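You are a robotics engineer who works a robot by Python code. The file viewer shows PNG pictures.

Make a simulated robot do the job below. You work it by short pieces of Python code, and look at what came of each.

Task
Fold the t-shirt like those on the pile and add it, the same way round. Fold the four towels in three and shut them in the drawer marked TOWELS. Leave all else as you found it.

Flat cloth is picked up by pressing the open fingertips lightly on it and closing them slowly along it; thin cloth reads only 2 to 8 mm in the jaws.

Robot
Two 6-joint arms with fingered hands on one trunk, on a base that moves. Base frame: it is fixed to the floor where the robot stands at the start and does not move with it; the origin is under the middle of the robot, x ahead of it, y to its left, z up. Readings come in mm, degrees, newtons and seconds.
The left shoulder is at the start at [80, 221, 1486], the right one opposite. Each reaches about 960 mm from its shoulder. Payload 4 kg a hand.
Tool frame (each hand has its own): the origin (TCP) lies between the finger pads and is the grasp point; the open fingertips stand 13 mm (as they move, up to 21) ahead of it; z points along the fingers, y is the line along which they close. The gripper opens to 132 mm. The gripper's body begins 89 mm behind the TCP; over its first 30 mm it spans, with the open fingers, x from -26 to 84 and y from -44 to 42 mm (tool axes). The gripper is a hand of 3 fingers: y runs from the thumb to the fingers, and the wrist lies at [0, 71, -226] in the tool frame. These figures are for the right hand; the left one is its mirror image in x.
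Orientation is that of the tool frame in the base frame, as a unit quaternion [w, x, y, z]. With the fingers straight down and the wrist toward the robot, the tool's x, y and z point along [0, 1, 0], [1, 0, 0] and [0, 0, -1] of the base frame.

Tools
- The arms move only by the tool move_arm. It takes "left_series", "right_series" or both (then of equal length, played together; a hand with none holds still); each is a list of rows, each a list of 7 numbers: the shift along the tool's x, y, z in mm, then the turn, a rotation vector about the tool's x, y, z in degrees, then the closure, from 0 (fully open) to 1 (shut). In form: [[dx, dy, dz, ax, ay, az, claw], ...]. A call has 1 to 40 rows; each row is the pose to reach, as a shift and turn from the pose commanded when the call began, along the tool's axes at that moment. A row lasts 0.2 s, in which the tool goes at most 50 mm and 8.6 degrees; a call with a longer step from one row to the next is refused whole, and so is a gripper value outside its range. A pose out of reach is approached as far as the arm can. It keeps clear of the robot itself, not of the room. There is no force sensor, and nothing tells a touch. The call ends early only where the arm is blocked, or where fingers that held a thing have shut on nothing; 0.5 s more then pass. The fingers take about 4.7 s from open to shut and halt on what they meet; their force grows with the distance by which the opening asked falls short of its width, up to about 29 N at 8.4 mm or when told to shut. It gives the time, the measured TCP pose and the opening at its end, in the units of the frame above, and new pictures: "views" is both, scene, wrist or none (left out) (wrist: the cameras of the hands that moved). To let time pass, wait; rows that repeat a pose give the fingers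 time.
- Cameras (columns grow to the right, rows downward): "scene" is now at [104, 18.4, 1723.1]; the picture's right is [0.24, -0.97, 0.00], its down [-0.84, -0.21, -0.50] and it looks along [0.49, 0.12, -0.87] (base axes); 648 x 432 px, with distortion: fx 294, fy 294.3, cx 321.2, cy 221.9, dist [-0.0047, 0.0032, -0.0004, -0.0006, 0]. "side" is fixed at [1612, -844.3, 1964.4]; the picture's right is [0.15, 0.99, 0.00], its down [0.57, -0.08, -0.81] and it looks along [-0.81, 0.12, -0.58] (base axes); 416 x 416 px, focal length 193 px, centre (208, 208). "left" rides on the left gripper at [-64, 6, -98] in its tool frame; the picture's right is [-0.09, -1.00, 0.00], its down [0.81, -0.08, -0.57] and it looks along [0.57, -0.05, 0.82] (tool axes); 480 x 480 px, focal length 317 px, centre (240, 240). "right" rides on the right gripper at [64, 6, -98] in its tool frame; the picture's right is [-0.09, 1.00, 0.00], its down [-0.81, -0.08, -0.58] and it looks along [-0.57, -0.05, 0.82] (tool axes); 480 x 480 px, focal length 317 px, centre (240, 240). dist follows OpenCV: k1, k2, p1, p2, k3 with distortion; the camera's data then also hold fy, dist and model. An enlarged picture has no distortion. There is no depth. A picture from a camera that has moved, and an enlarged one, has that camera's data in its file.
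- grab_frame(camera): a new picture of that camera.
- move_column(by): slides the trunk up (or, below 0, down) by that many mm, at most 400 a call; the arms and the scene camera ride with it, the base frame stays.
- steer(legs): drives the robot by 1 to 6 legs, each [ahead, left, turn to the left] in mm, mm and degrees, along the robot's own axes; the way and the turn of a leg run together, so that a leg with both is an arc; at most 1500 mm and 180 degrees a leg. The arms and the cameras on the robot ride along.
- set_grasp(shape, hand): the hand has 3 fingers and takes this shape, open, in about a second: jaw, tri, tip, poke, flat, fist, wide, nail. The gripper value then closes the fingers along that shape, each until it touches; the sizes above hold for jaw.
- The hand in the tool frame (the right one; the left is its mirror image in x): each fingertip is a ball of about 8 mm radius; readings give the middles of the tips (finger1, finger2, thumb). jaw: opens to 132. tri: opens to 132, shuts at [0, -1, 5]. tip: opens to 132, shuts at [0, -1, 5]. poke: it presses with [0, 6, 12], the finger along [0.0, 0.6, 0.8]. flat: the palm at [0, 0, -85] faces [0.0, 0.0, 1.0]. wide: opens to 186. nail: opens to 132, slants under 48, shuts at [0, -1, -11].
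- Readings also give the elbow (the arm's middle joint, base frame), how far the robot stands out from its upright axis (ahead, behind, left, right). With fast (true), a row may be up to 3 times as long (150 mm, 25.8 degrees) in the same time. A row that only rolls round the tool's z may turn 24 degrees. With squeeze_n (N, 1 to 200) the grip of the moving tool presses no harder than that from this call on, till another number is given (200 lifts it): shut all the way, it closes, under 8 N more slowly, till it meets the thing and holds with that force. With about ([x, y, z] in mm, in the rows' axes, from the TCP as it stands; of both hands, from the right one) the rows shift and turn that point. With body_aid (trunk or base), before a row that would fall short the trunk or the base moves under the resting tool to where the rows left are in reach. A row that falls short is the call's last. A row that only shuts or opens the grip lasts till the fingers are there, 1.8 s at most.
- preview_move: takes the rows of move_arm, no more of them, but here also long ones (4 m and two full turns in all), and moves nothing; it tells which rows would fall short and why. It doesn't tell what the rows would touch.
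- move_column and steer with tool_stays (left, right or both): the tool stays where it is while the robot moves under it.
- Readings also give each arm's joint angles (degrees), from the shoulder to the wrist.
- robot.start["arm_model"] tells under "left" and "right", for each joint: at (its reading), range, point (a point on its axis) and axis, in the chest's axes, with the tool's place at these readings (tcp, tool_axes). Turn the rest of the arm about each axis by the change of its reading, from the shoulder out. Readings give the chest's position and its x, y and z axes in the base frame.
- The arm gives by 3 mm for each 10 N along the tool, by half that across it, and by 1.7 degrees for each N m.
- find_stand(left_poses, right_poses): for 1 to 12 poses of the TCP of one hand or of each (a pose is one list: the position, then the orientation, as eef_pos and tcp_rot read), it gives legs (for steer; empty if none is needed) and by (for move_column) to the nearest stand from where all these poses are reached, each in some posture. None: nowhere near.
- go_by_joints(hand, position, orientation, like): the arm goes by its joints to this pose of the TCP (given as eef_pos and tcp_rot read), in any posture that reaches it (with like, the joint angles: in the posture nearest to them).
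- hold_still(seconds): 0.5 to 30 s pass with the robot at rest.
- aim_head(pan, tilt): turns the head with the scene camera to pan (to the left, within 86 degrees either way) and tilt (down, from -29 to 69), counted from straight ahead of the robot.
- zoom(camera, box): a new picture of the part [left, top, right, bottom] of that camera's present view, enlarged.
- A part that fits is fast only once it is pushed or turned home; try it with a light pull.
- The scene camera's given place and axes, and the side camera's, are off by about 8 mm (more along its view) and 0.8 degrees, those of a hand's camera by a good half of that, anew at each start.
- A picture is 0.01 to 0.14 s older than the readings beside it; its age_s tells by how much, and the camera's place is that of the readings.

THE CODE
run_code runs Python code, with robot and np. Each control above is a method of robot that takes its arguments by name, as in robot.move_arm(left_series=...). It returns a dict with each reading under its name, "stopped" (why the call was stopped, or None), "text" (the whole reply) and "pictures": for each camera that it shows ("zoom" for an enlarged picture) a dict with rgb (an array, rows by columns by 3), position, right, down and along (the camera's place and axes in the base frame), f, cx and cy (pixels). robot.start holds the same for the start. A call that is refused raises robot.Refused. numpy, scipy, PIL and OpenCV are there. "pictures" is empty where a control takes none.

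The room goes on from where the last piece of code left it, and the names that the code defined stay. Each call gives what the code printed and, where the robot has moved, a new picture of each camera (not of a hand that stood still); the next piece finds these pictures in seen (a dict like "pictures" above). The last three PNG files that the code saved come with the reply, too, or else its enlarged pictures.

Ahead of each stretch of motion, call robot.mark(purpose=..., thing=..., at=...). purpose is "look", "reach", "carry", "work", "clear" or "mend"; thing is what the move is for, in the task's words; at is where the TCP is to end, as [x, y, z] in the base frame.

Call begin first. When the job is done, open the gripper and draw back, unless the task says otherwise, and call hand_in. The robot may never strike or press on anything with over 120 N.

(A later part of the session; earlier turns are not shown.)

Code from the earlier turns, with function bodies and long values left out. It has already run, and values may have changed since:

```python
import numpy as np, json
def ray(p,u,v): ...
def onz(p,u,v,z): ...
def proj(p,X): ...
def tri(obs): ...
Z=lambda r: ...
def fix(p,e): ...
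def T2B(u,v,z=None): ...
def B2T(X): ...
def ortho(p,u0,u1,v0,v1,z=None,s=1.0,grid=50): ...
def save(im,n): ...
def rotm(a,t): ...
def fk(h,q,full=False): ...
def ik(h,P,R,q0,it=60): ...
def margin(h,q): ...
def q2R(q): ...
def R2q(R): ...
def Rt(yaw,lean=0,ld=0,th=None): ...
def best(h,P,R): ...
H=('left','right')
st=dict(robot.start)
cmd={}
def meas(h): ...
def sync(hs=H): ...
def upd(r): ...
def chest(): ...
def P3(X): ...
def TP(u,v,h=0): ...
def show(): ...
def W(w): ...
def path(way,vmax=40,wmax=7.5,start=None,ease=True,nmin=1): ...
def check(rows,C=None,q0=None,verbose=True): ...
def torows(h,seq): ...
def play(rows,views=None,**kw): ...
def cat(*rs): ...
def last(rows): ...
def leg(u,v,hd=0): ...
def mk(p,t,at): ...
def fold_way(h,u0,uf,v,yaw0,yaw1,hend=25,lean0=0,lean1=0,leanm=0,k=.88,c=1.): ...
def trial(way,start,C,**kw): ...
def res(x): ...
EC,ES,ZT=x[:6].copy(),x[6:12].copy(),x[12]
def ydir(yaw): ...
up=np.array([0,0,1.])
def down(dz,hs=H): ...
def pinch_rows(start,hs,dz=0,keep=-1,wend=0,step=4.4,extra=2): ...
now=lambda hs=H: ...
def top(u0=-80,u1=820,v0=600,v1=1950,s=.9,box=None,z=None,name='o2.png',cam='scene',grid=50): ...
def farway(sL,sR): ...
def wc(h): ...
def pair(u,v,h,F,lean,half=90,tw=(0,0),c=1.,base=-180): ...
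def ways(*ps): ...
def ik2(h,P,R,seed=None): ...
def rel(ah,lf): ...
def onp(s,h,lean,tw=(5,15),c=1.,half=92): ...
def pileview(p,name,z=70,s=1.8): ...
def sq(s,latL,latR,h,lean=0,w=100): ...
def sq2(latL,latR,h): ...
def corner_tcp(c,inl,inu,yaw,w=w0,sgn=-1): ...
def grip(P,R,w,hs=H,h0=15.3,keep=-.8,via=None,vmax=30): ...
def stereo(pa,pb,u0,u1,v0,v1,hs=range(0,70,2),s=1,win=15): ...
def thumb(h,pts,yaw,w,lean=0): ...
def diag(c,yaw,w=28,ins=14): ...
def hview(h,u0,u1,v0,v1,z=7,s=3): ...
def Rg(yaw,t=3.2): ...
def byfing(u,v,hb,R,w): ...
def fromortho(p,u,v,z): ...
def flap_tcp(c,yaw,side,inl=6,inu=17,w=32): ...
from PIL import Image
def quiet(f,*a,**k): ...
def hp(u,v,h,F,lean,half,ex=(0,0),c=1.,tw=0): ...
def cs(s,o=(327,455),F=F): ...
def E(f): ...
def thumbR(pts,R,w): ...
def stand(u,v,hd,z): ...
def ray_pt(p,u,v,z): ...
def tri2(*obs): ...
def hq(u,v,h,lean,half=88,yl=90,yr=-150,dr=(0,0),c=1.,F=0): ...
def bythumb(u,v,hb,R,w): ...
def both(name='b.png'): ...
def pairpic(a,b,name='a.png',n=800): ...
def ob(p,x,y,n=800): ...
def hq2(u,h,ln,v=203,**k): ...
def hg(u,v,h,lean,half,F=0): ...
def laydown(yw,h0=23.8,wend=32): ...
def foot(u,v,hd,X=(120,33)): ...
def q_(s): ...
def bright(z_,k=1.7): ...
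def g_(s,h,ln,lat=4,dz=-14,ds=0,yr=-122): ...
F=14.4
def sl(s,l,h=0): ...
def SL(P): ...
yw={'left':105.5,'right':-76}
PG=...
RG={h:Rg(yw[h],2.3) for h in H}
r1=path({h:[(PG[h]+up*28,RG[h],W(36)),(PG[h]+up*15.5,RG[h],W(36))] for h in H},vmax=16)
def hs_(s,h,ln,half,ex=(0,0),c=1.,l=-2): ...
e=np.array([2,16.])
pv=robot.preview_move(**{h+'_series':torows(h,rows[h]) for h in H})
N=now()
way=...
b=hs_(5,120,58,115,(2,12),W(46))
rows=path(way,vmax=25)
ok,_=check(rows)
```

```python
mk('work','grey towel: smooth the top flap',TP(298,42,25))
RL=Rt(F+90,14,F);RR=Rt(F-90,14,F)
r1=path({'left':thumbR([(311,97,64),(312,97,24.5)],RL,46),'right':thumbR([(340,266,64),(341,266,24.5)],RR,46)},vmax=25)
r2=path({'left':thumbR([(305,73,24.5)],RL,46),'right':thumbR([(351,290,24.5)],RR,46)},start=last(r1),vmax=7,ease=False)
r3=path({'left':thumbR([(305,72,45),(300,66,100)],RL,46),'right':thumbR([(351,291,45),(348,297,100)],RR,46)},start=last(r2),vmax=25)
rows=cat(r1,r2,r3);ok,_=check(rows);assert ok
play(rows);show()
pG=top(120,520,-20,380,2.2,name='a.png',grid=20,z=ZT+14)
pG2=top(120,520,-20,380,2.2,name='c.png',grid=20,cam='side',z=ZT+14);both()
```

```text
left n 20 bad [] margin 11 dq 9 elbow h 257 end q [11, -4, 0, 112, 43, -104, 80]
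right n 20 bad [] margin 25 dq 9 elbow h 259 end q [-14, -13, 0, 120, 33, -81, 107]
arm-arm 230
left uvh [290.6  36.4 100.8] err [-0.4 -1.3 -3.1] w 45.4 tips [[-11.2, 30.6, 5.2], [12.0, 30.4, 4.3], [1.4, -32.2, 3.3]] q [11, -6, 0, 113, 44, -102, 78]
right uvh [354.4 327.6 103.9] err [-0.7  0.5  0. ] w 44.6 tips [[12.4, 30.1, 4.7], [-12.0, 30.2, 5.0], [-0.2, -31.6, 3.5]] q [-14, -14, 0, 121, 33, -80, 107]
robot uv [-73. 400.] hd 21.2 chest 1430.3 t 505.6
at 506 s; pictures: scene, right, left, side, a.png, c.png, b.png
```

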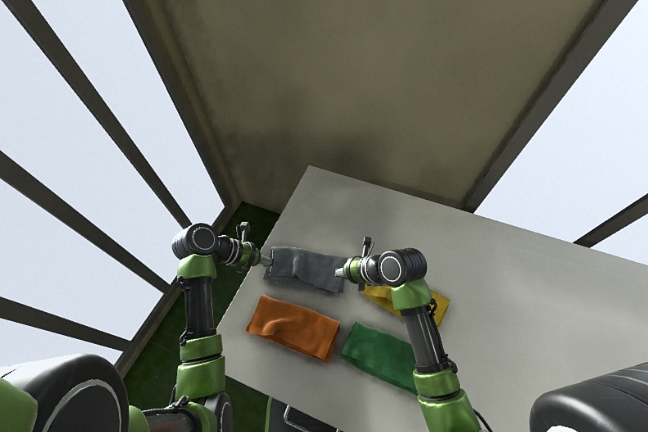

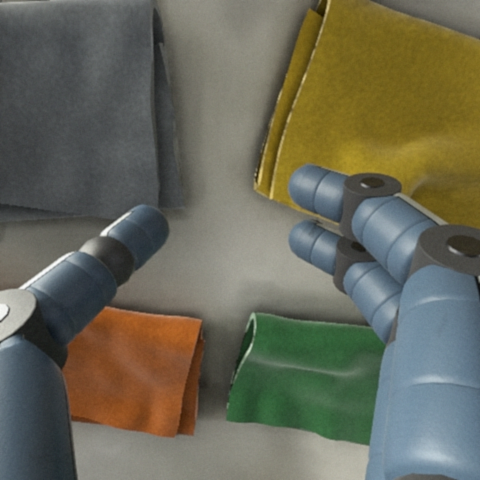

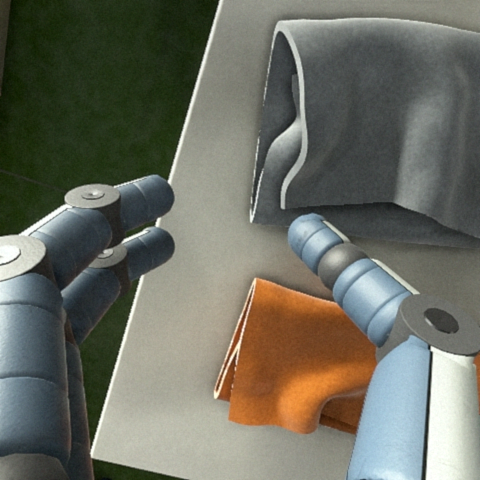

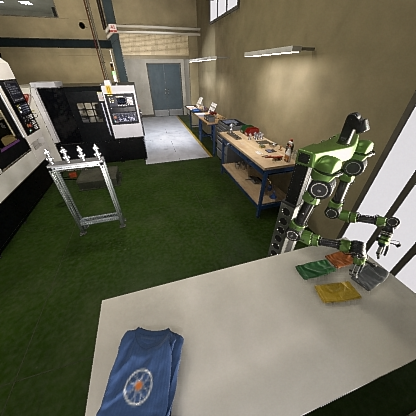

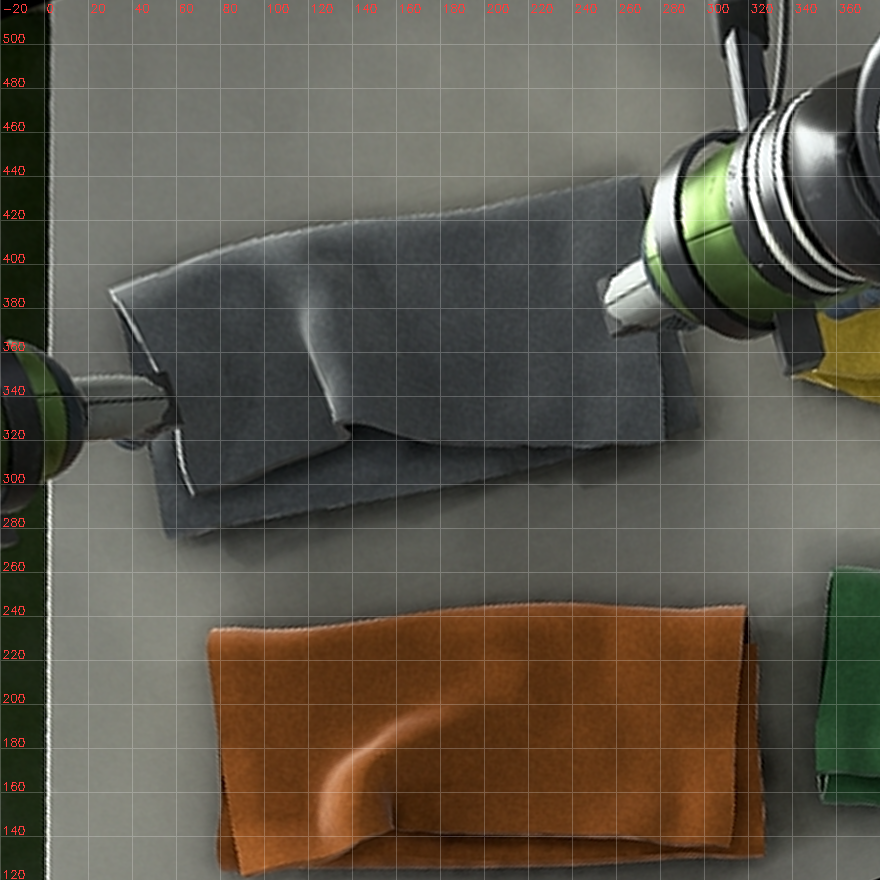

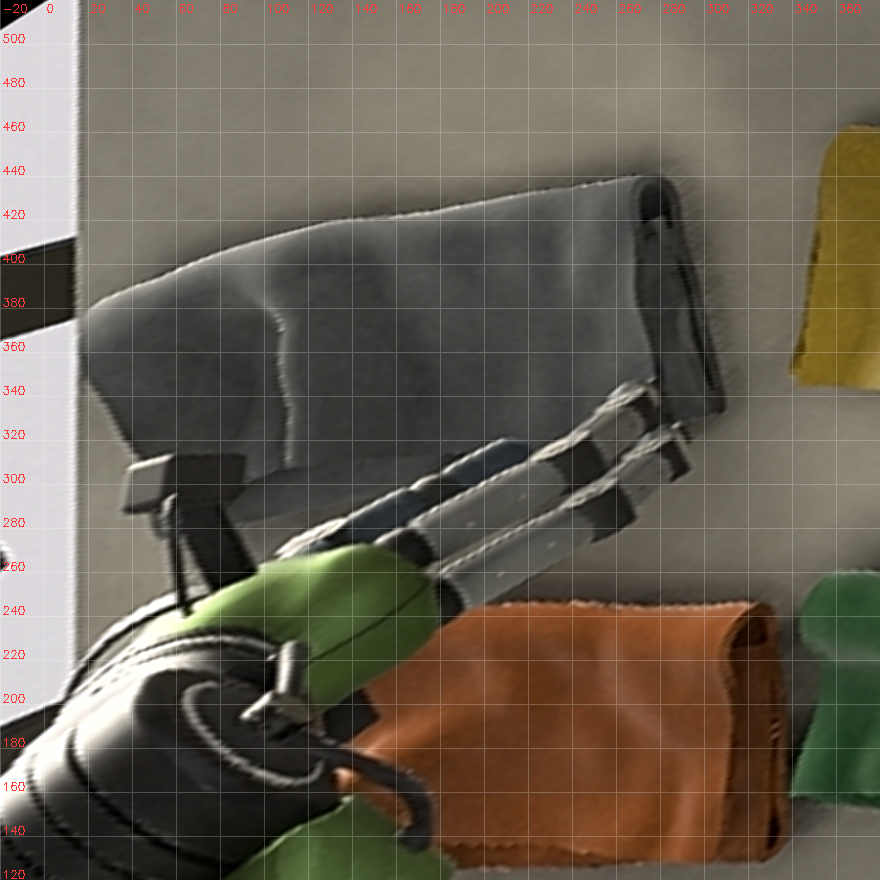

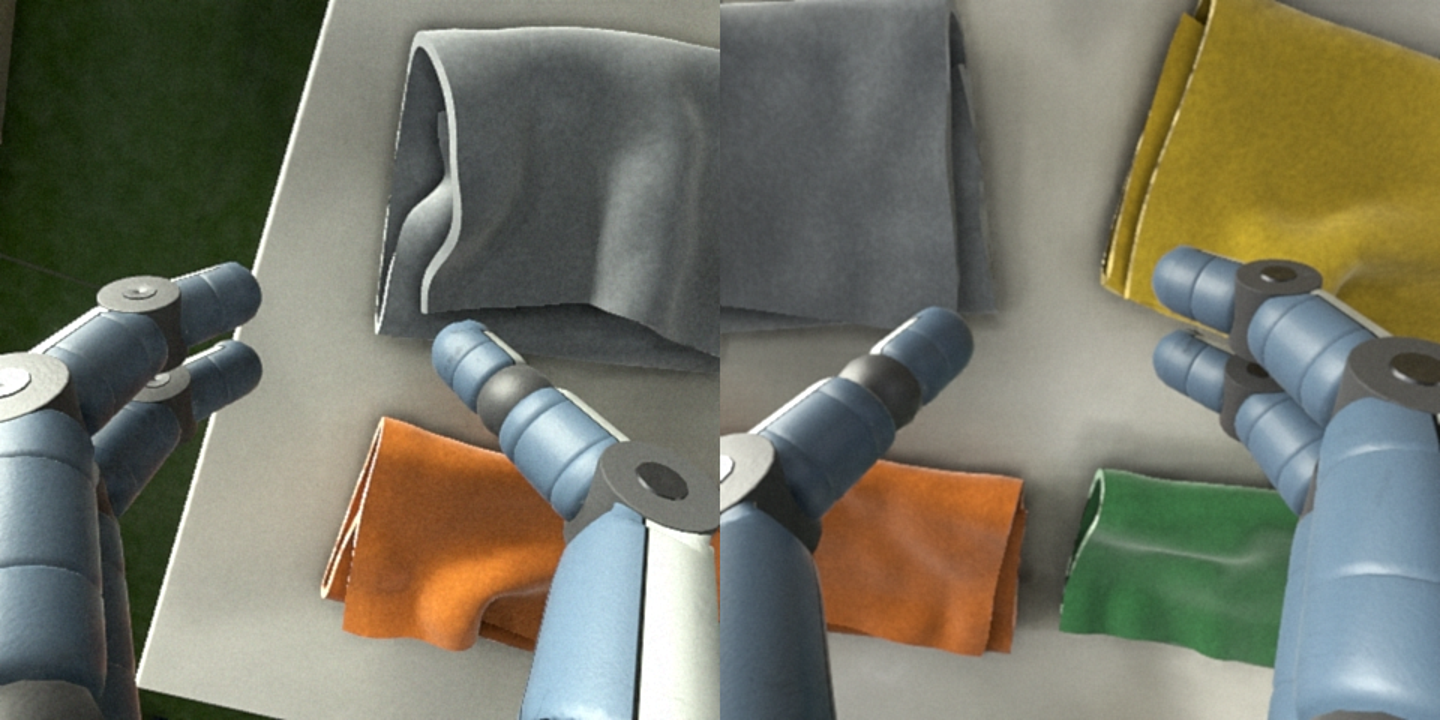

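```python
sync()
cur=now()
for cz in (1400,1370,1340):
    C=stand(-620,333,0,cz);print('== chest',cz)
    RH=Rt(0,62,0)
    trial({'right':[(TP(-32,333,-114),RH,1.),(TP(-360,333,-114),RH,1.)]},{'right':(TP(-110,333,-85),RH,1.)},C)
    for u in (-100,-235):
        r,t=quiet(trial,ways(hp(u,333,-20,0,5,80),hp(u,333,-150,0,0,80)),hp(-230,333,90,0,15,80),C);print(u,'|'.join(t.splitlines()[2:]))
    for ST,(u,v,F_) in (((-330,260,0),(358,163,12)),((-330,440,0),(384,468,-9)),((-330,260,0),(185,200,2))):
        C=stand(*ST,cz)
        r,t=quiet(trial,ways(hp(u,v,22,F_,0,80),hp(u-20,v,90,F_,10,80),hp(ST[0]+400,ST[1],90,0,15,80)),hp(u,v,70,F_,0,90),C);print((u,v),'|'.join(t.splitlines()[2:]))
```

```text
== chest 1400
 start right [-40.  -1.   0.  72. -17. -55.  47.] 0 elbow [ 104. -200. -375.]
right n 20 bad [] margin 21 dq 10 elbow h 226 end q [-86, -17, 0, 82, -24, -65, 96]
-100 left n 10 bad [] margin 24 dq 11 elbow h 227 end q [-9, 19, 0, 44, 45, -65, 79]|right n 10 bad [] margin 24 dq 11 elbow h 227 end q [-9, 19, 0, 44, 45, -64, 79]|arm-arm 160
-235 left n 9 bad [] margin 23 dq 8 elbow h 226 end q [-13, -5, 0, 75, 43, -67, 86]|right n 9 bad [] margin 23 dq 8 elbow h 226 end q [-13, -5, 0, 75, 43, -67, 87]|arm-arm 160
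(358, 163) left n 14 bad [] margin 23 dq 16 elbow h 227 end q [-15, -15, 0, 124, 35, -85, 104]|right n 14 bad [(0, 20), (1, 33), (2, 11), (3, 566), (4, 396), (5, 399), (6, 361), (7, 339), (8, 324), (9, 312), (10, 303), (11, 296)] margin 0 dq 243 elbow h 226 end q [-19, -4, 0, 122, 33, -90, -172]|arm-arm 159
(384, 468) left n 15 bad [(0, 22), (1, 34), (2, 20), (3, 579), (4, 432), (5, 437), (6, 425), (7, 365), (8, 347), (9, 332), (10, 320), (11, 310)] margin 0 dq 240 elbow h 226 end q [-19, -4, 0, 122, 33, -90, -172]|right n 15 bad [] margin 23 dq 20 elbow h 226 end q [-15, -15, 0, 124, 35, -85, 104]|arm-arm 159
(185, 200) left n 8 bad [] margin 17 dq 11 elbow h 227 end q [-15, -15, 0, 124, 35, -85, 104]|right n 8 bad [] margin 23 dq 11 elbow h 226 end q [-15, -15, 0, 124, 35, -85, 104]|arm-arm 159
== chest 1370
 start right [-40.  -2.   0.  79. -16. -61.  46.] 0 elbow [  94. -208. -376.]
right n 20 bad [] margin 21 dq 10 elbow h 196 end q [-86, -19, 0, 89, -23, -70, 94]
-100 left n 10 bad [] margin 20 dq 10 elbow h 196 end q [-9, 16, 0, 55, 43, -70, 84]|right n 10 bad [] margin 20 dq 10 elbow h 196 end q [-9, 16, 0, 56, 43, -70, 84]|arm-arm 160
-235 left n 9 bad [] margin 19 dq 7 elbow h 196 end q [-13, -7, 0, 83, 42, -71, 90]|right n 9 bad [] margin 19 dq 7 elbow h 196 end q [-13, -7, 0, 83, 42, -71, 91]|arm-arm 160
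(358, 163) left n 14 bad [] margin 19 dq 15 elbow h 196 end q [-15, -14, 0, 128, 35, -89, 107]|right n 14 bad [(0, 8), (1, 21)] margin 17 dq 31 elbow h 196 end q [-15, -14, 0, 128, 35, -89, 107]|arm-arm 159
(384, 468) left n 15 bad [(0, 11), (1, 22), (2, 23)] margin 15 dq 32 elbow h 196 end q [-15, -14, 0, 128, 35, -89, 107]|right n 15 bad [] margin 19 dq 17 elbow h 196 end q [-15, -14, 0, 128, 35, -89, 107]|arm-arm 159
(185, 200) left n 8 bad [] margin 13 dq 11 elbow h 196 end q [-15, -14, 0, 128, 35, -89, 107]|right n 8 bad [] margin 19 dq 11 elbow h 196 end q [-15, -14, 0, 128, 35, -89, 107]|arm-arm 159
== chest 1340
 start right [-40.  -4.   0.  86. -15. -66.  44.] 0 elbow [  87. -214. -376.]
right n 20 bad [] margin 21 dq 10 elbow h 166 end q [-86, -21, 0, 96, -23, -75, 92]
-100 left n 10 bad [] margin 16 dq 9 elbow h 166 end q [-9, 13, 0, 64, 41, -75, 89]|right n 10 bad [] margin 16 dq 9 elbow h 166 end q [-9, 13, 0, 64, 41, -75, 89]|arm-arm 160
-235 left n 9 bad [] margin 15 dq 7 elbow h 167 end q [-13, -8, 0, 89, 41, -75, 94]|right n 9 bad [] margin 15 dq 7 elbow h 166 end q [-13, -8, 0, 89, 40, -75, 94]|arm-arm 160
(358, 163) left n 14 bad [] margin 15 dq 14 elbow h 166 end q [-15, -12, 0, 132, 35, -94, 110]|right n 14 bad [(1, 20)] margin 15 dq 23 elbow h 167 end q [-15, -12, 0, 132, 35, -94, 110]|arm-arm 159
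(384, 468) left n 15 bad [(1, 9)] margin 15 dq 27 elbow h 167 end q [-15, -12, 0, 132, 35, -94, 110]|right n 15 bad [] margin 15 dq 15 elbow h 166 end q [-15, -12, 0, 132, 35, -94, 110]|arm-arm 159
(185, 200) left n 8 bad [] margin 9 dq 10 elbow h 166 end q [-15, -12, 0, 132, 35, -94, 110]|right n 8 bad [] margin 15 dq 10 elbow h 167 end q [-15, -12, 0, 132, 35, -94, 110]|arm-arm 159
at 506 s; pictures: none, as the robot has not moved
```

```python
mk('reach','drawer TOWELS: handle',TP(-32,333,-114))
r=upd(robot.steer(legs=[leg(-635,235,0)]));assert not r.get('stopped')
upd(robot.move_column(by=-60));sync();show()
zc=fix(Z(robot.zoom(camera='scene',box=[270,190,450,310])),EC)
Image.fromarray(bright(zc,1.4)['rgb']).resize((1296,864),Image.BICUBIC).save('a.png')
```

```text
left uvh [-163.4   21.4   41.2] err [0. 0. 0.] w 45.4 tips [[-11.2, 30.6, 5.2], [12.0, 30.4, 4.3], [1.4, -32.2, 3.3]] q [11, -6, 0, 113, 44, -102, 78]
right uvh [-208.3  316.4   44.5] err [0. 0. 0.] w 44.6 tips [[12.4, 30.1, 4.7], [-12.0, 30.2, 5.0], [-0.2, -31.6, 3.5]] q [-14, -14, 0, 121, 33, -81, 107]
robot uv [-630.  227.] hd 0.1 chest 1370.3 t 510.9
at 511 s; pictures: scene, right, left, side, a.png
```

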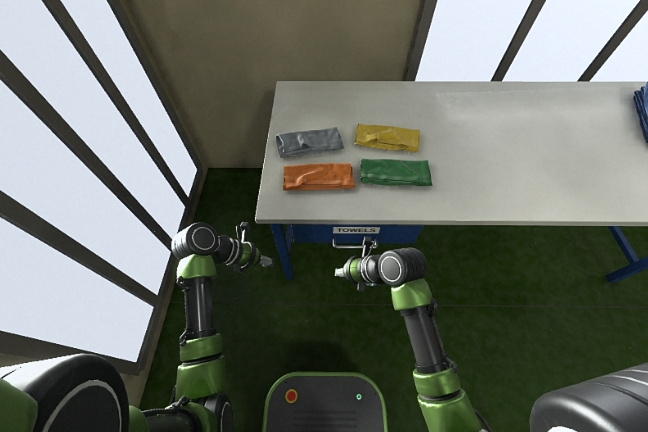

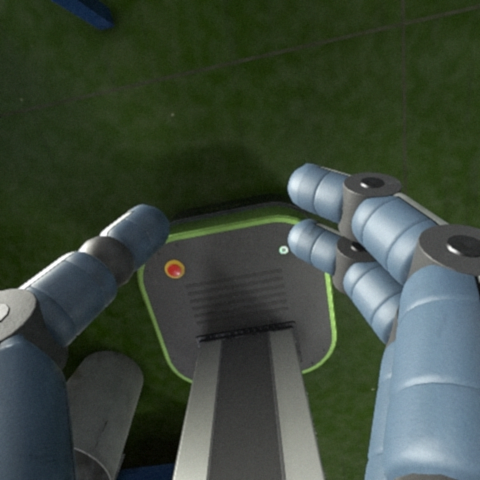

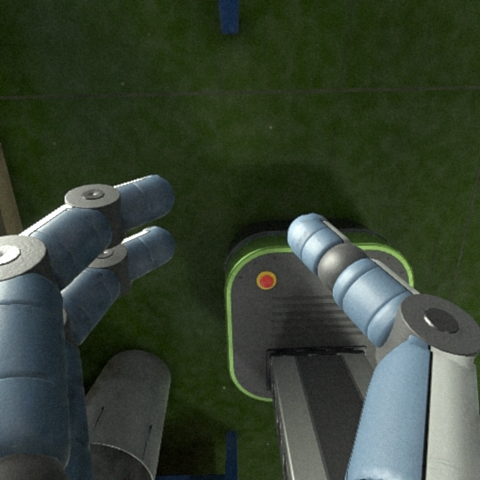

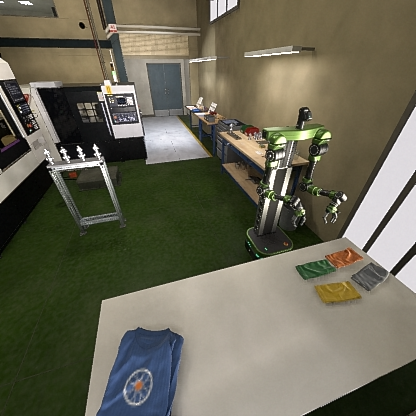

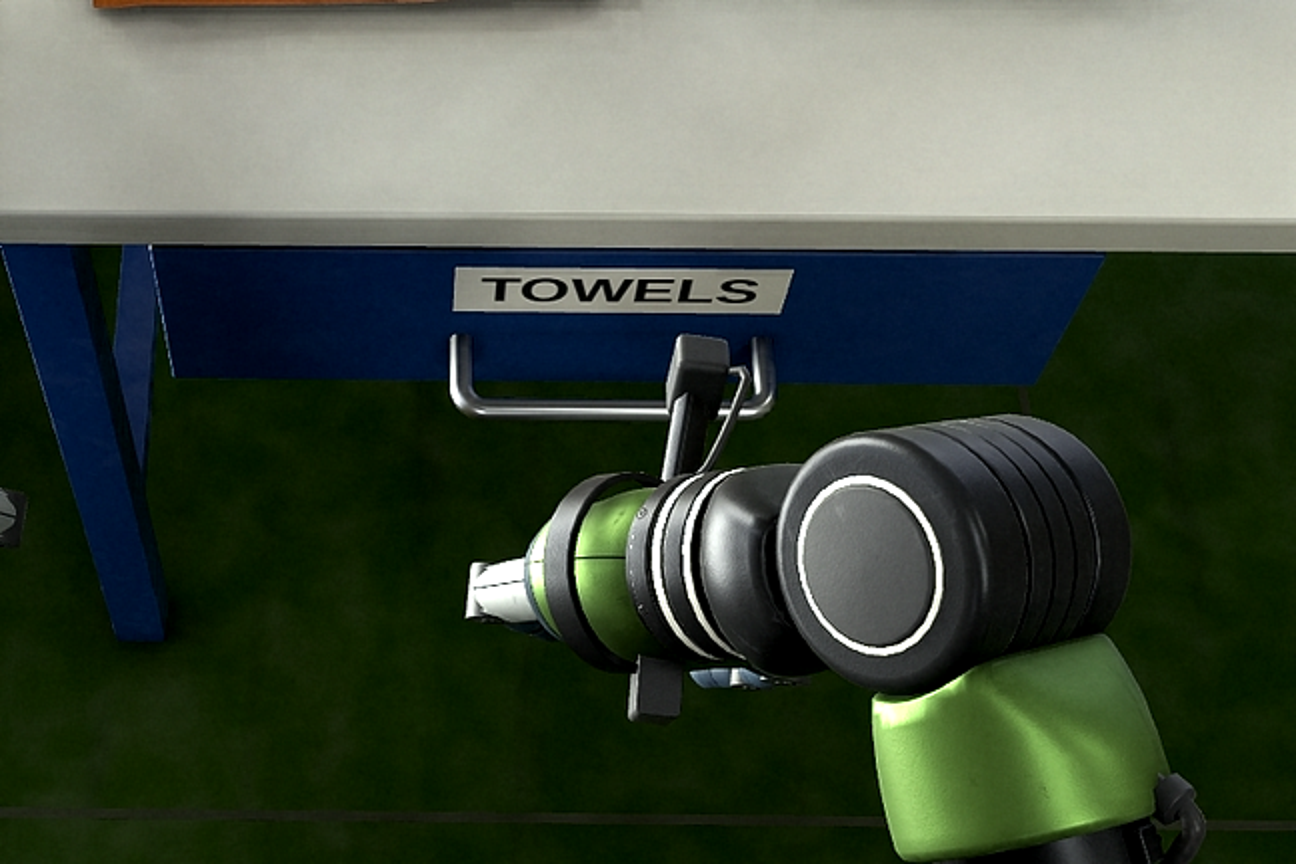

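```python
RH=Rt(0,62,0)
rows=path({'right':[(TP(-165,328,-10),Rt(-45,42,0),W(42)),(TP(-32,333,-114)-RH[:,2]*75,RH,W(40))]},vmax=30);ok,_=check(rows);assert ok
play(rows);show()
pr=wc('right');Image.fromarray(bright(pr,1.3)['rgb']).resize((960,960),Image.BICUBIC).save('b.png')
zc2=fix(Z(robot.zoom(camera='scene',box=[270,190,450,310])),EC)
Image.fromarray(bright(zc2,1.4)['rgb']).resize((1296,864),Image.BICUBIC).save('a.png')
for u,v,h in [(-32,258,-114),(-32,408,-114),(7,258,-114),(7,408,-114)]:
    print((u,v,h),'cam',(proj(pr,[TP(u,v,h)])[0]*2).round(0),'scene',(proj(zc,[TP(u,v,h)])[0]*[1296/zc['rgb'].shape[1],864/zc['rgb'].shape[0]]).round(0))
```

```text
right n 17 bad [] margin 27 dq 8 elbow h 197 end q [-22, -9, 0, 87, -10, -58, 26]
left uvh [-163.5   21.3   40.9] err [-0.1  0.1 -0.3] w 45.4 tips [[-11.2, 30.6, 5.2], [12.0, 30.4, 4.3], [1.4, -32.2, 3.3]] q [11, -6, 0, 113, 44, -102, 78]
right uvh [-98.6 332.5 -79.1] err [-0.5  0.4 -0.3] w 39.6 tips [[12.3, 28.1, 5.7], [-11.8, 28.3, 5.2], [-0.6, -29.5, 4.4]] q [-22, -9, 0, 87, -10, -58, 26]
robot uv [-630.  227.] hd 0.1 chest 1370.3 t 514.9
(-32, 258, -114) cam [437. -14.] scene [461. 403.]
(-32, 408, -114) cam [494. 521.] scene [767. 405.]
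(7, 258, -114) cam [513. -14.] scene [460. 335.]
(7, 408, -114) cam [538. 463.] scene [760. 336.]
at 515 s; pictures: scene, right, side, b.png, a.png
```

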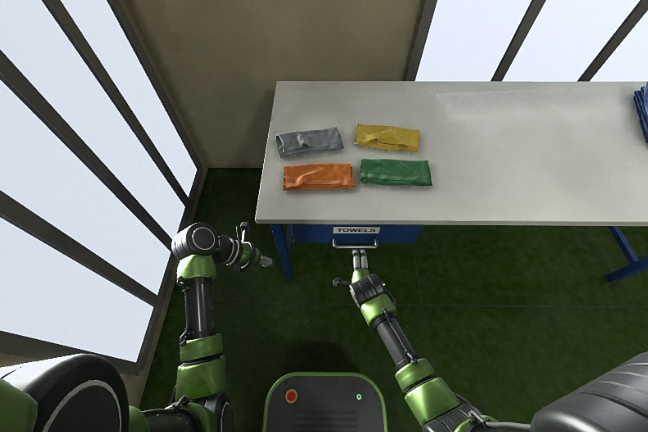

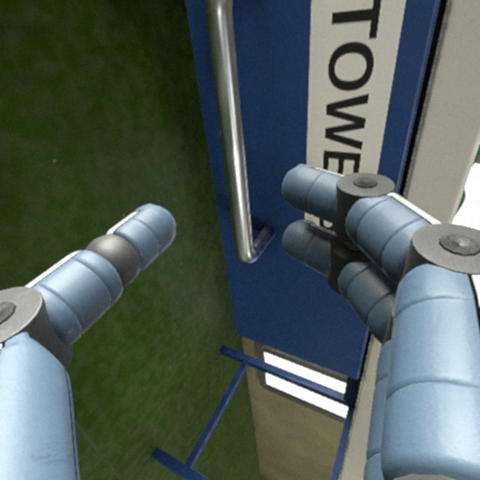

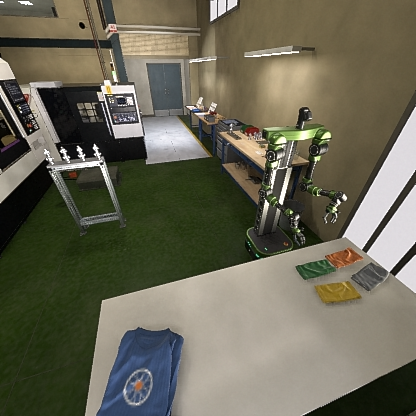

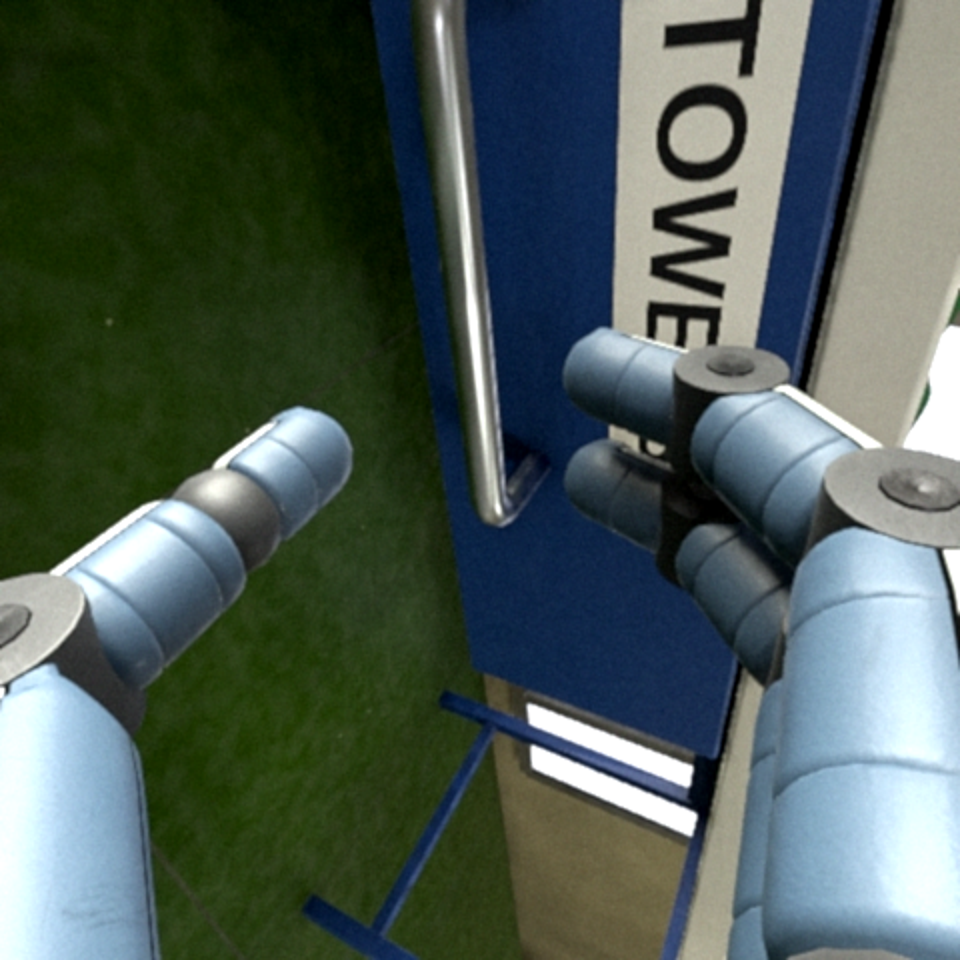

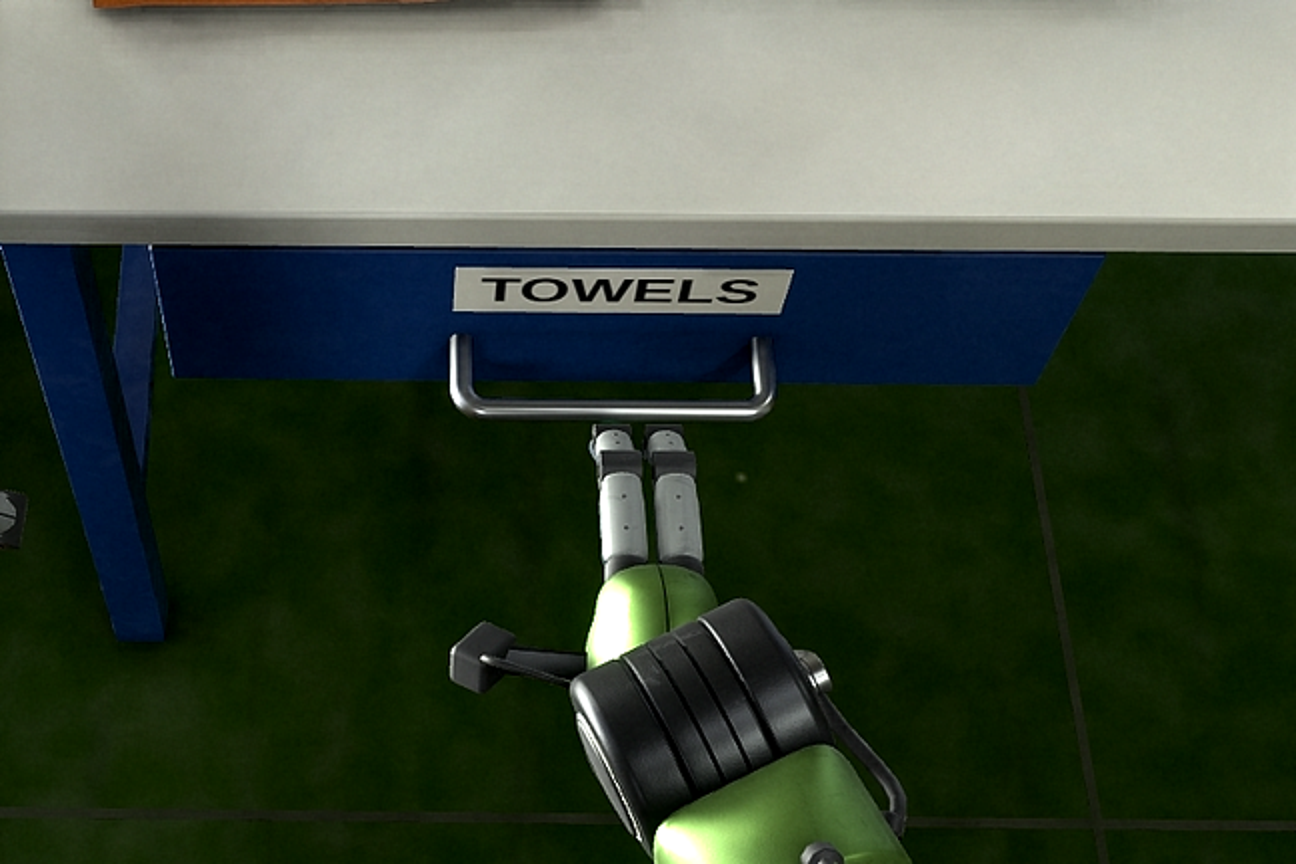

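```python
def oz(p,x,y): h_,w_=p['rgb'].shape[:2];return (p,(x+.5)*w_/1296-.5,(y+.5)*h_/864-.5)
print('bar right',tri2(oz(zc2,762,409),ob(pr,494,512,960)))
print('bar left',tri2(oz(zc2,464,407),ob(pr,438,-5,960)))
print('post foot',tri2(oz(zc2,760,336),ob(pr,539,462,960)))
print('front bottom right',tri2(oz(zc2,1035,385),ob(pr,474,668,960)))
print('front top right',tri2(oz(zc2,1104,256),ob(pr,712,757,960)))
print('table edge low',tri2(oz(zc2,640,247),ob(pr,835,215,960)))
```

```text
bar right (array([ -33.1,  404.2, -114. ]), [1.3, 1.3])
bar left (array([ -34.3,  259.2, -112.6]), [0.3, 0.3])
post foot (array([   7.4,  407.6, -114.1]), [0.1, 0.1])
front bottom right (array([   5.2,  556.2, -160. ]), [0.8, 0.8])
front top right (array([  4.9, 555. , -31.4]), [0.4, 0.4])
table edge low (array([ 10. , 326.7, -28.6]), [12.7, 12.7])
at 515 s; pictures: none, as the robot has not moved
```

```python
PB=TP(-34,333,-113.5)+RH[:,2]*4
r1=path({'right':[(PB-RH[:,2]*25,RH,W(34)),(PB,RH,W(28))]},vmax=20)
rows=cat(r1,{'right':[(PB,RH,W(w)) for w in (22,16,10,4,0,0)]});ok,_=check(rows);assert ok
play(rows);show()
assert st['right_gripper_width']>5
mk('work','drawer TOWELS: pull it open',PB-ydir(0)*220)
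rows=path({'right':[(PB-ydir(0)*220,RH,1.)]},vmax=17);ok,_=check(rows);assert ok
play(rows);show()
zc2=fix(Z(robot.zoom(camera='scene',box=[250,190,460,330])),EC)
Image.fromarray(bright(zc2,1.4)['rgb']).resize((1296,864),Image.BICUBIC).save('a.png')
```

```text
right n 12 bad [] margin 57 dq 5 elbow h 196 end q [-18, 4, 0, 67, -9, -50, 22]
left uvh [-163.1   21.4   40.7] err [ 0.3  0.1 -0.5] w 45.4 tips [[-11.2, 30.6, 5.2], [12.0, 30.4, 4.3], [1.4, -32.2, 3.3]] q [11, -6, 0, 113, 44, -102, 78]
right uvh [ -30.4  333.2 -118.7] err [ 0.1 -0.2 -3.3] w 7.2 tips [[11.9, 1.0, -0.2], [-12.4, 0.9, -0.1], [0.9, -4.6, -0.5]] q [-18, 3, 0, 67, -9, -50, 23]
robot uv [-630.  227.] hd 0.1 chest 1370.2 t 518.5
right n 15 bad [] margin 41 dq 3 elbow h 196 end q [-41, -25, 0, 93, -18, -52, 50]
left uvh [-163.1   21.5   40.6] err [ 0.3  0.  -0.6] w 45.4 tips [[-11.2, 30.6, 5.2], [12.0, 30.4, 4.3], [1.4, -32.2, 3.3]] q [11, -6, 0, 113, 44, -102, 78]
right uvh [-247.4  332.2 -118.2] err [ 3.   1.3 -2.8] w 4.0 tips [[11.9, 1.2, 0.7], [-11.7, 0.2, 0.1], [-0.6, -4.8, 0.6]] q [-41, -25, 0, 92, -19, -52, 51]
robot uv [-630.  227.] hd 0.1 chest 1370.2 t 522.0
at 522 s; pictures: scene, right, side, a.png
```

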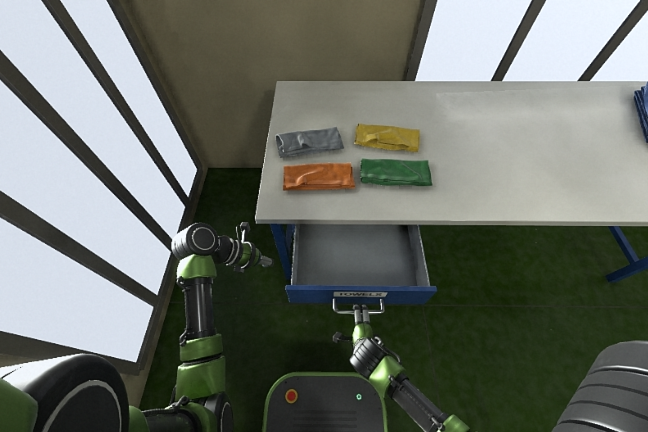

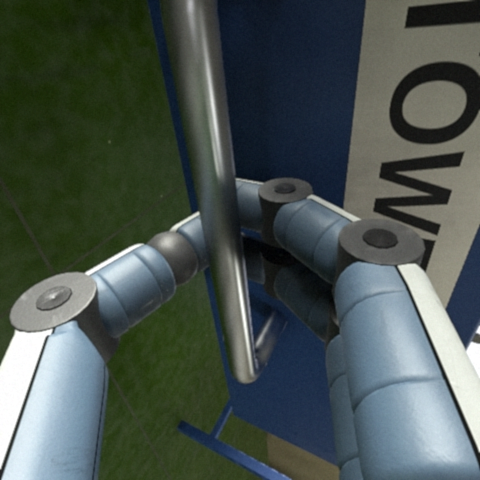

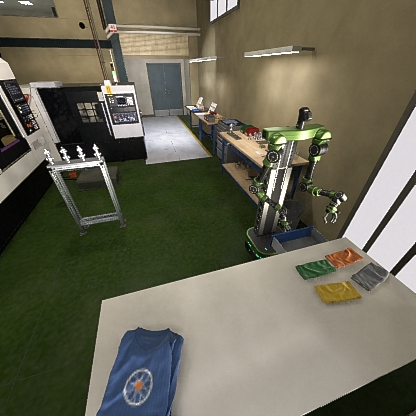

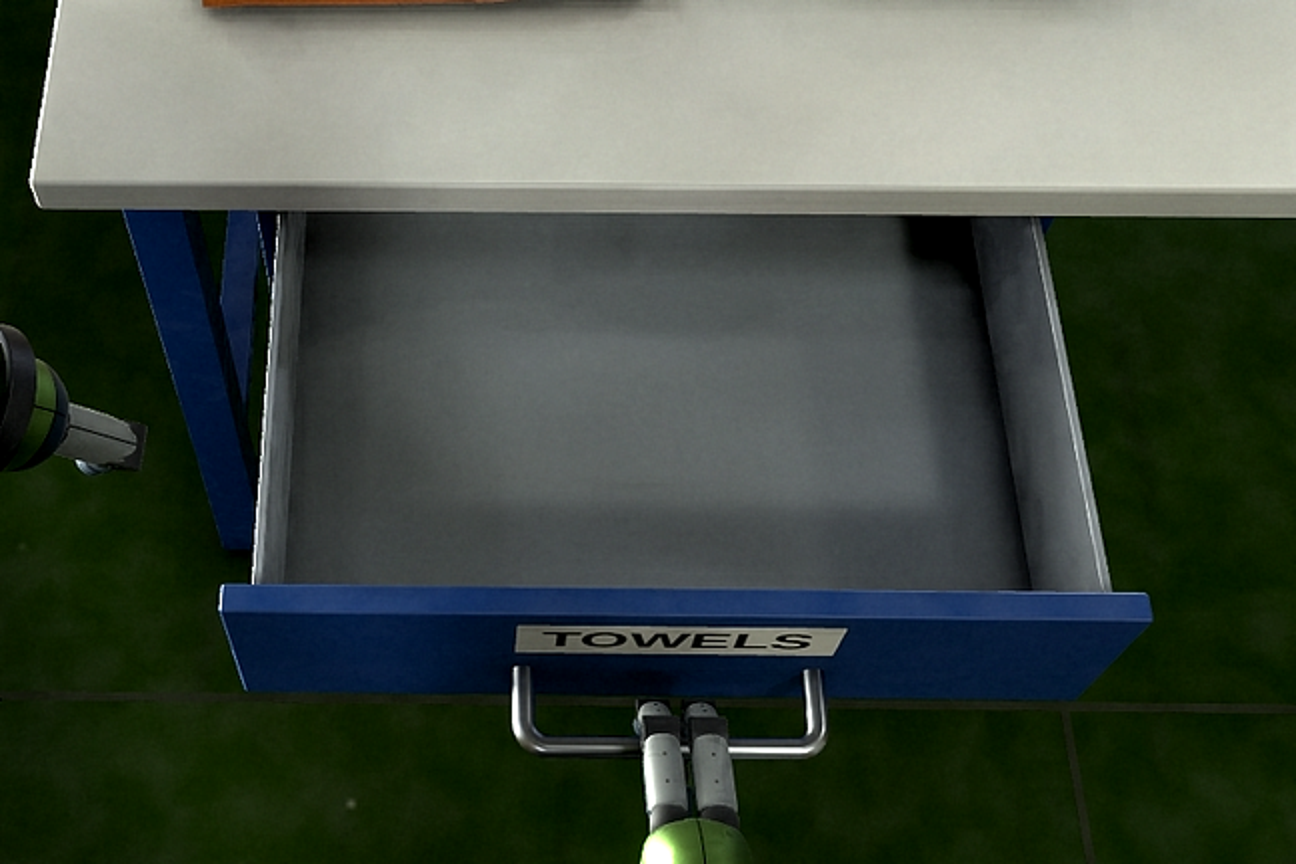

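```python
d=220
for k in range(4):
    P0=PB-ydir(0)*d;d+=21
    rows={'right':[(P0-ydir(0)*x,RH,1.) for x in (10.5,21)]}
    r=play(rows);e=(meas('right')[0]-cmd['right'][0])@ydir(0)
    print(d,round(e,1),st['right_gripper_width'])
    if r.get('stopped') or e>7:break
show()
zc2=fix(Z(robot.zoom(camera='scene',box=[250,205,475,355])),EC)
Image.fromarray(bright(zc2,1.4)['rgb']).resize((1296,864),Image.BICUBIC).save('a.png')
zs=fix(Z(robot.zoom(camera='side',box=[255,205,335,285])),ES);Image.fromarray(bright(zs,1.4)['rgb']).resize((960,960),Image.BICUBIC).save('b.png')
```

```text
241 3.0 4.0
262 2.4 4.0
283 2.3 4.0
304 2.3 4.0
left uvh [-163.2   21.7   40.6] err [ 0.3 -0.2 -0.6] w 45.4 tips [[-11.2, 30.6, 5.2], [12.0, 30.4, 4.3], [1.4, -32.2, 3.3]] q [11, -6, 0, 113, 44, -102, 78]
right uvh [-332.2  331.7 -118.3] err [ 2.1  1.6 -2.9] w 4.0 tips [[11.9, 1.2, 0.7], [-11.7, 0.2, 0.1], [-0.6, -4.8, 0.6]] q [-68, -32, 0, 96, -25, -58, 80]
robot uv [-630.  227.] hd 0.1 chest 1370.2 t 525.6
at 526 s; pictures: scene, right, side, a.png, b.png
```

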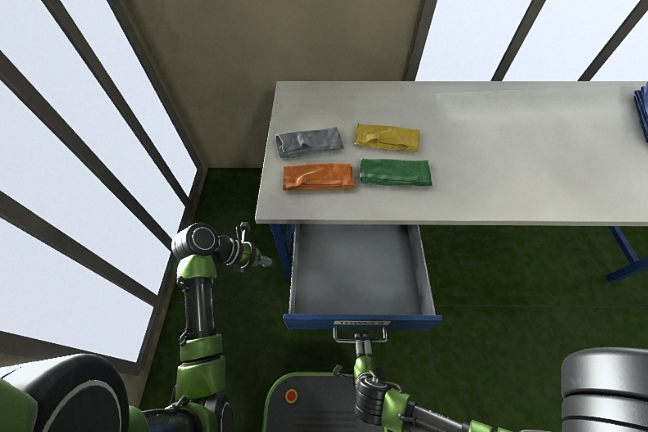

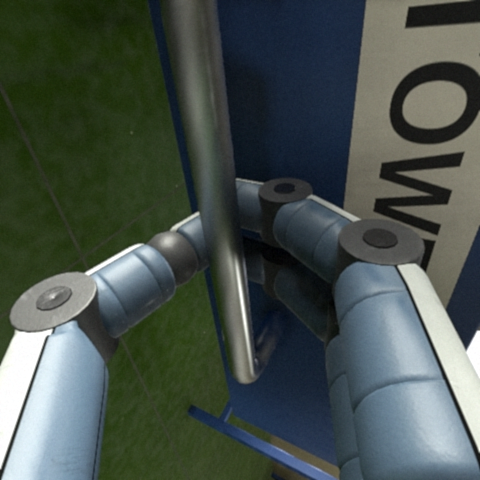

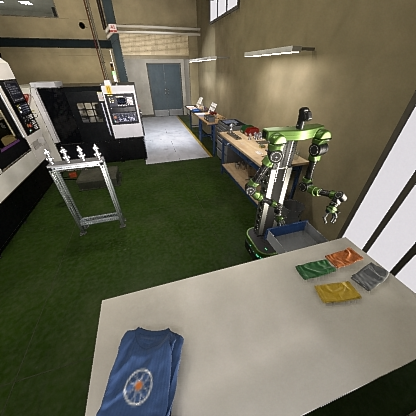

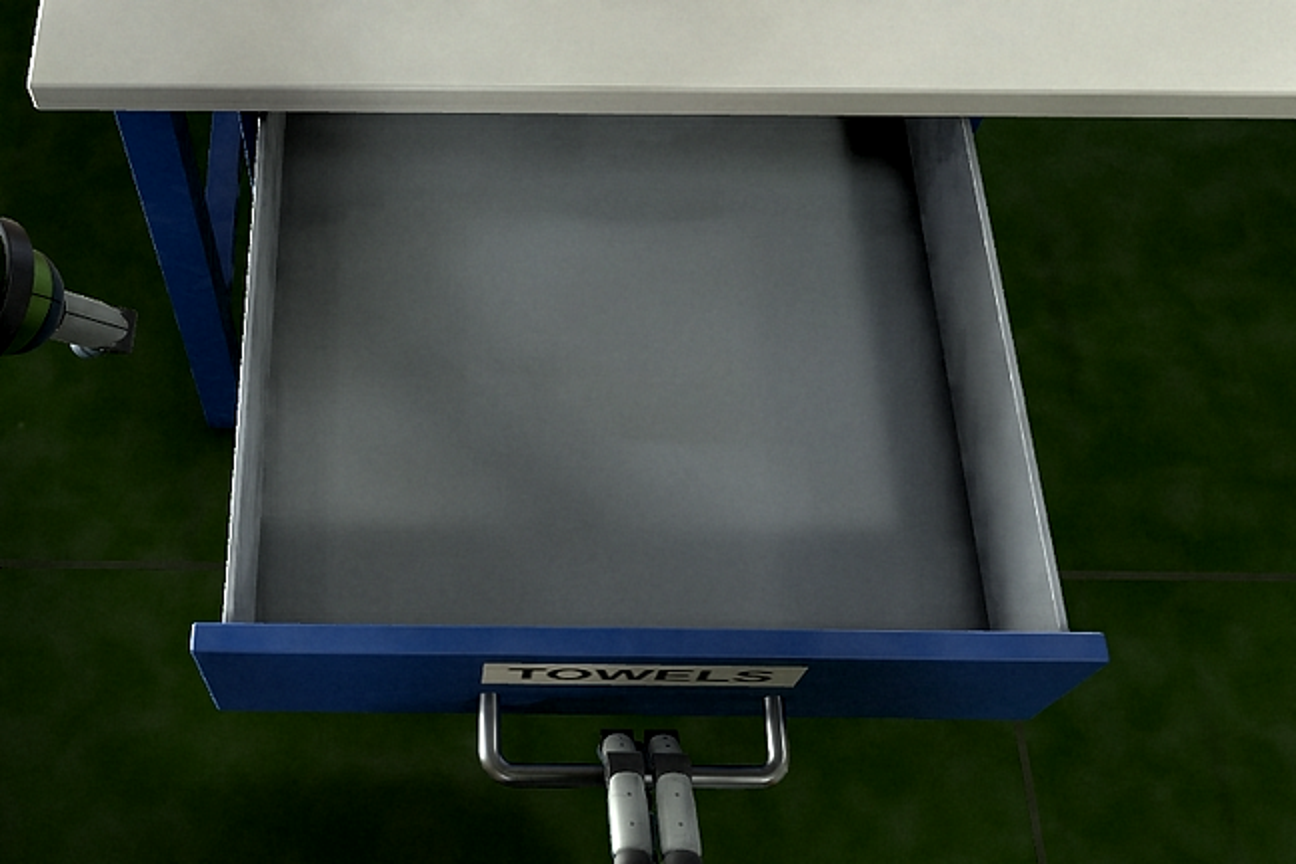

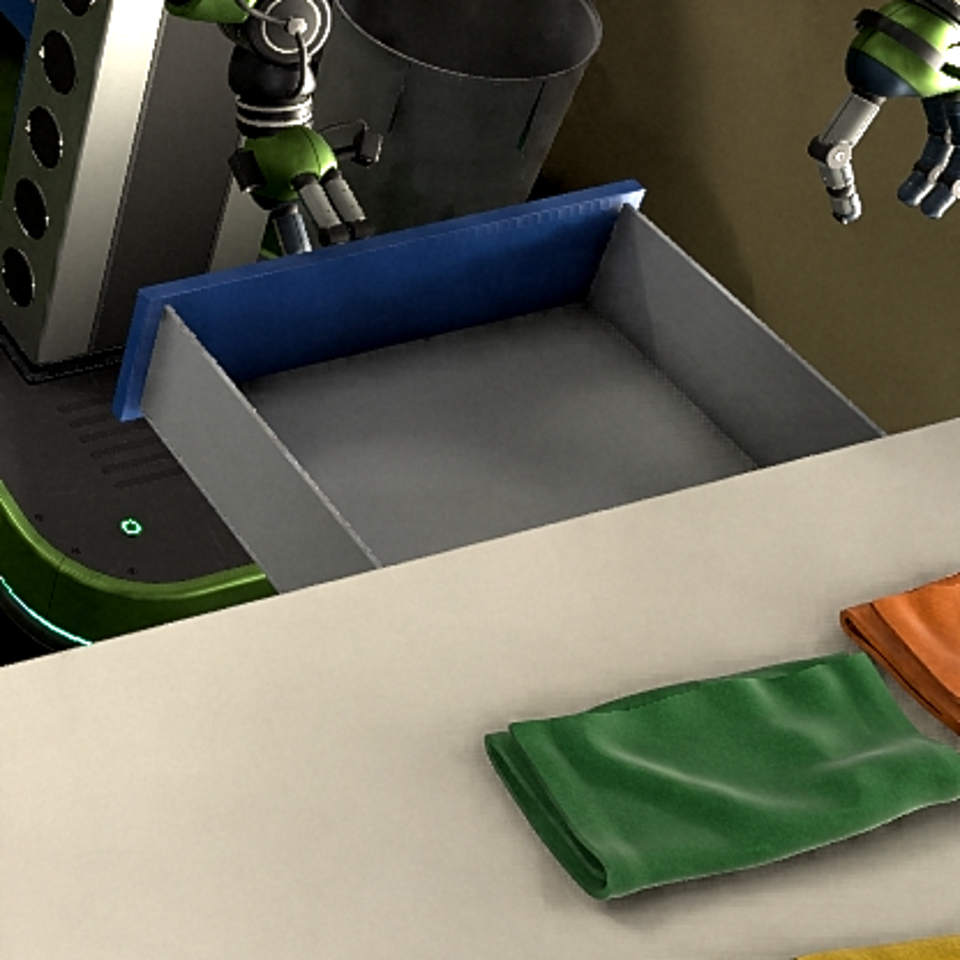

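```python
import inspect
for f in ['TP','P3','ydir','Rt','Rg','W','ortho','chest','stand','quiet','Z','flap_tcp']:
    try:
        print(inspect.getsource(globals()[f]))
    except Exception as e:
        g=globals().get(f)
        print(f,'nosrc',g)
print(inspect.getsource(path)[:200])
show()
ps=fix(robot.grab_frame(camera='scene')['pictures']['scene'],EC)
pd=fix(robot.grab_frame(camera='side')['pictures']['side'],ES)
Image.fromarray(ps['rgb']).resize((1296,864),Image.BICUBIC).save('a.png')
Image.fromarray(pd['rgb']).resize((1000,1000),Image.BICUBIC).save('c.png')
both()
```

```text
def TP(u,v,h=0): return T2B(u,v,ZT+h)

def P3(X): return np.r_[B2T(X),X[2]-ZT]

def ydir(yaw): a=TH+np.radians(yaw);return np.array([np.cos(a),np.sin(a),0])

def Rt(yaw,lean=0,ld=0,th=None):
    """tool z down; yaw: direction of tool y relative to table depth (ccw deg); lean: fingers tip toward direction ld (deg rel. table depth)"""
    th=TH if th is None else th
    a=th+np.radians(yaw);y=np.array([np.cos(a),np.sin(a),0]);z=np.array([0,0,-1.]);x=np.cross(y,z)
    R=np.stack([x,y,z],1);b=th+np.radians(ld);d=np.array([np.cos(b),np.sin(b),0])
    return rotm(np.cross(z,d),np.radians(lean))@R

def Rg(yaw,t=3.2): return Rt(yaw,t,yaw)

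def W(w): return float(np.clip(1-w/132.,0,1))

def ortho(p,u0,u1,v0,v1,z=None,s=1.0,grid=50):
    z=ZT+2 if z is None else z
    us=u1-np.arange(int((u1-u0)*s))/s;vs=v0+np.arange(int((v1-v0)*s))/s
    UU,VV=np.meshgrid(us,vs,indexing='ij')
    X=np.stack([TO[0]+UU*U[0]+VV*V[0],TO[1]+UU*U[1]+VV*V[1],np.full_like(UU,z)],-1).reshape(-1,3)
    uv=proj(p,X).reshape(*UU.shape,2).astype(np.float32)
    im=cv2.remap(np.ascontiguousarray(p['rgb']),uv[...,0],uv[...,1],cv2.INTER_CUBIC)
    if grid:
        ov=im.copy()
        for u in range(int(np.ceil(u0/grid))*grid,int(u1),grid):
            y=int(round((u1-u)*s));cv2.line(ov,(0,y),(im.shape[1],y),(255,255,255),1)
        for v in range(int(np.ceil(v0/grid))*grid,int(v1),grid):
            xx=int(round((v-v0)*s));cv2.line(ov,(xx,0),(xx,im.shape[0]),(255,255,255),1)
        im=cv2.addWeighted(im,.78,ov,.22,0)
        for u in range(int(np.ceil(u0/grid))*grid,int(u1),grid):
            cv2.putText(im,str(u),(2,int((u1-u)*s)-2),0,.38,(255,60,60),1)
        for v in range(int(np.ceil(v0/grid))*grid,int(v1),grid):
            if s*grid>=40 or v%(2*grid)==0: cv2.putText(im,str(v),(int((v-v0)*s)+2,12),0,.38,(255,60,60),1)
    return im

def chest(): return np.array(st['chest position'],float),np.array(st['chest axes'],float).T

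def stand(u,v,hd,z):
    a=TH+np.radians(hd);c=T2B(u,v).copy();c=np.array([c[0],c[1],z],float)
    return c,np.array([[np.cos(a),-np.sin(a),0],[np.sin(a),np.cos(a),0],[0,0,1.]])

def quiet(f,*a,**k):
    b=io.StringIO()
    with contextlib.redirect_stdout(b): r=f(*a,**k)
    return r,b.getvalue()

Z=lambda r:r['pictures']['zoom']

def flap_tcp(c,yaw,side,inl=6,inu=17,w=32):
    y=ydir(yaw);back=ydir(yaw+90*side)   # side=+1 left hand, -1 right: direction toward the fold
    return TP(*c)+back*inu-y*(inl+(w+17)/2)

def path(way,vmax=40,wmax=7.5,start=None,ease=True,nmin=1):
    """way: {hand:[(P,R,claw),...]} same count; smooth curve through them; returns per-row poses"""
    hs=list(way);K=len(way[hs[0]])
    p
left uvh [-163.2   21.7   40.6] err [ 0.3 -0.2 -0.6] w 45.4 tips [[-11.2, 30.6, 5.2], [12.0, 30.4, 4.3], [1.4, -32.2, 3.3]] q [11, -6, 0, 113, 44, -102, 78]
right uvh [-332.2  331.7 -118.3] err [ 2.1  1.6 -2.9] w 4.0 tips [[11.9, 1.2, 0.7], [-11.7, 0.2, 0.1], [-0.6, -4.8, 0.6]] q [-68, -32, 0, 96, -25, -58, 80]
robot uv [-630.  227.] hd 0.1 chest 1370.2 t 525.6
at 526 s; pictures: a.png, c.png, b.png
```

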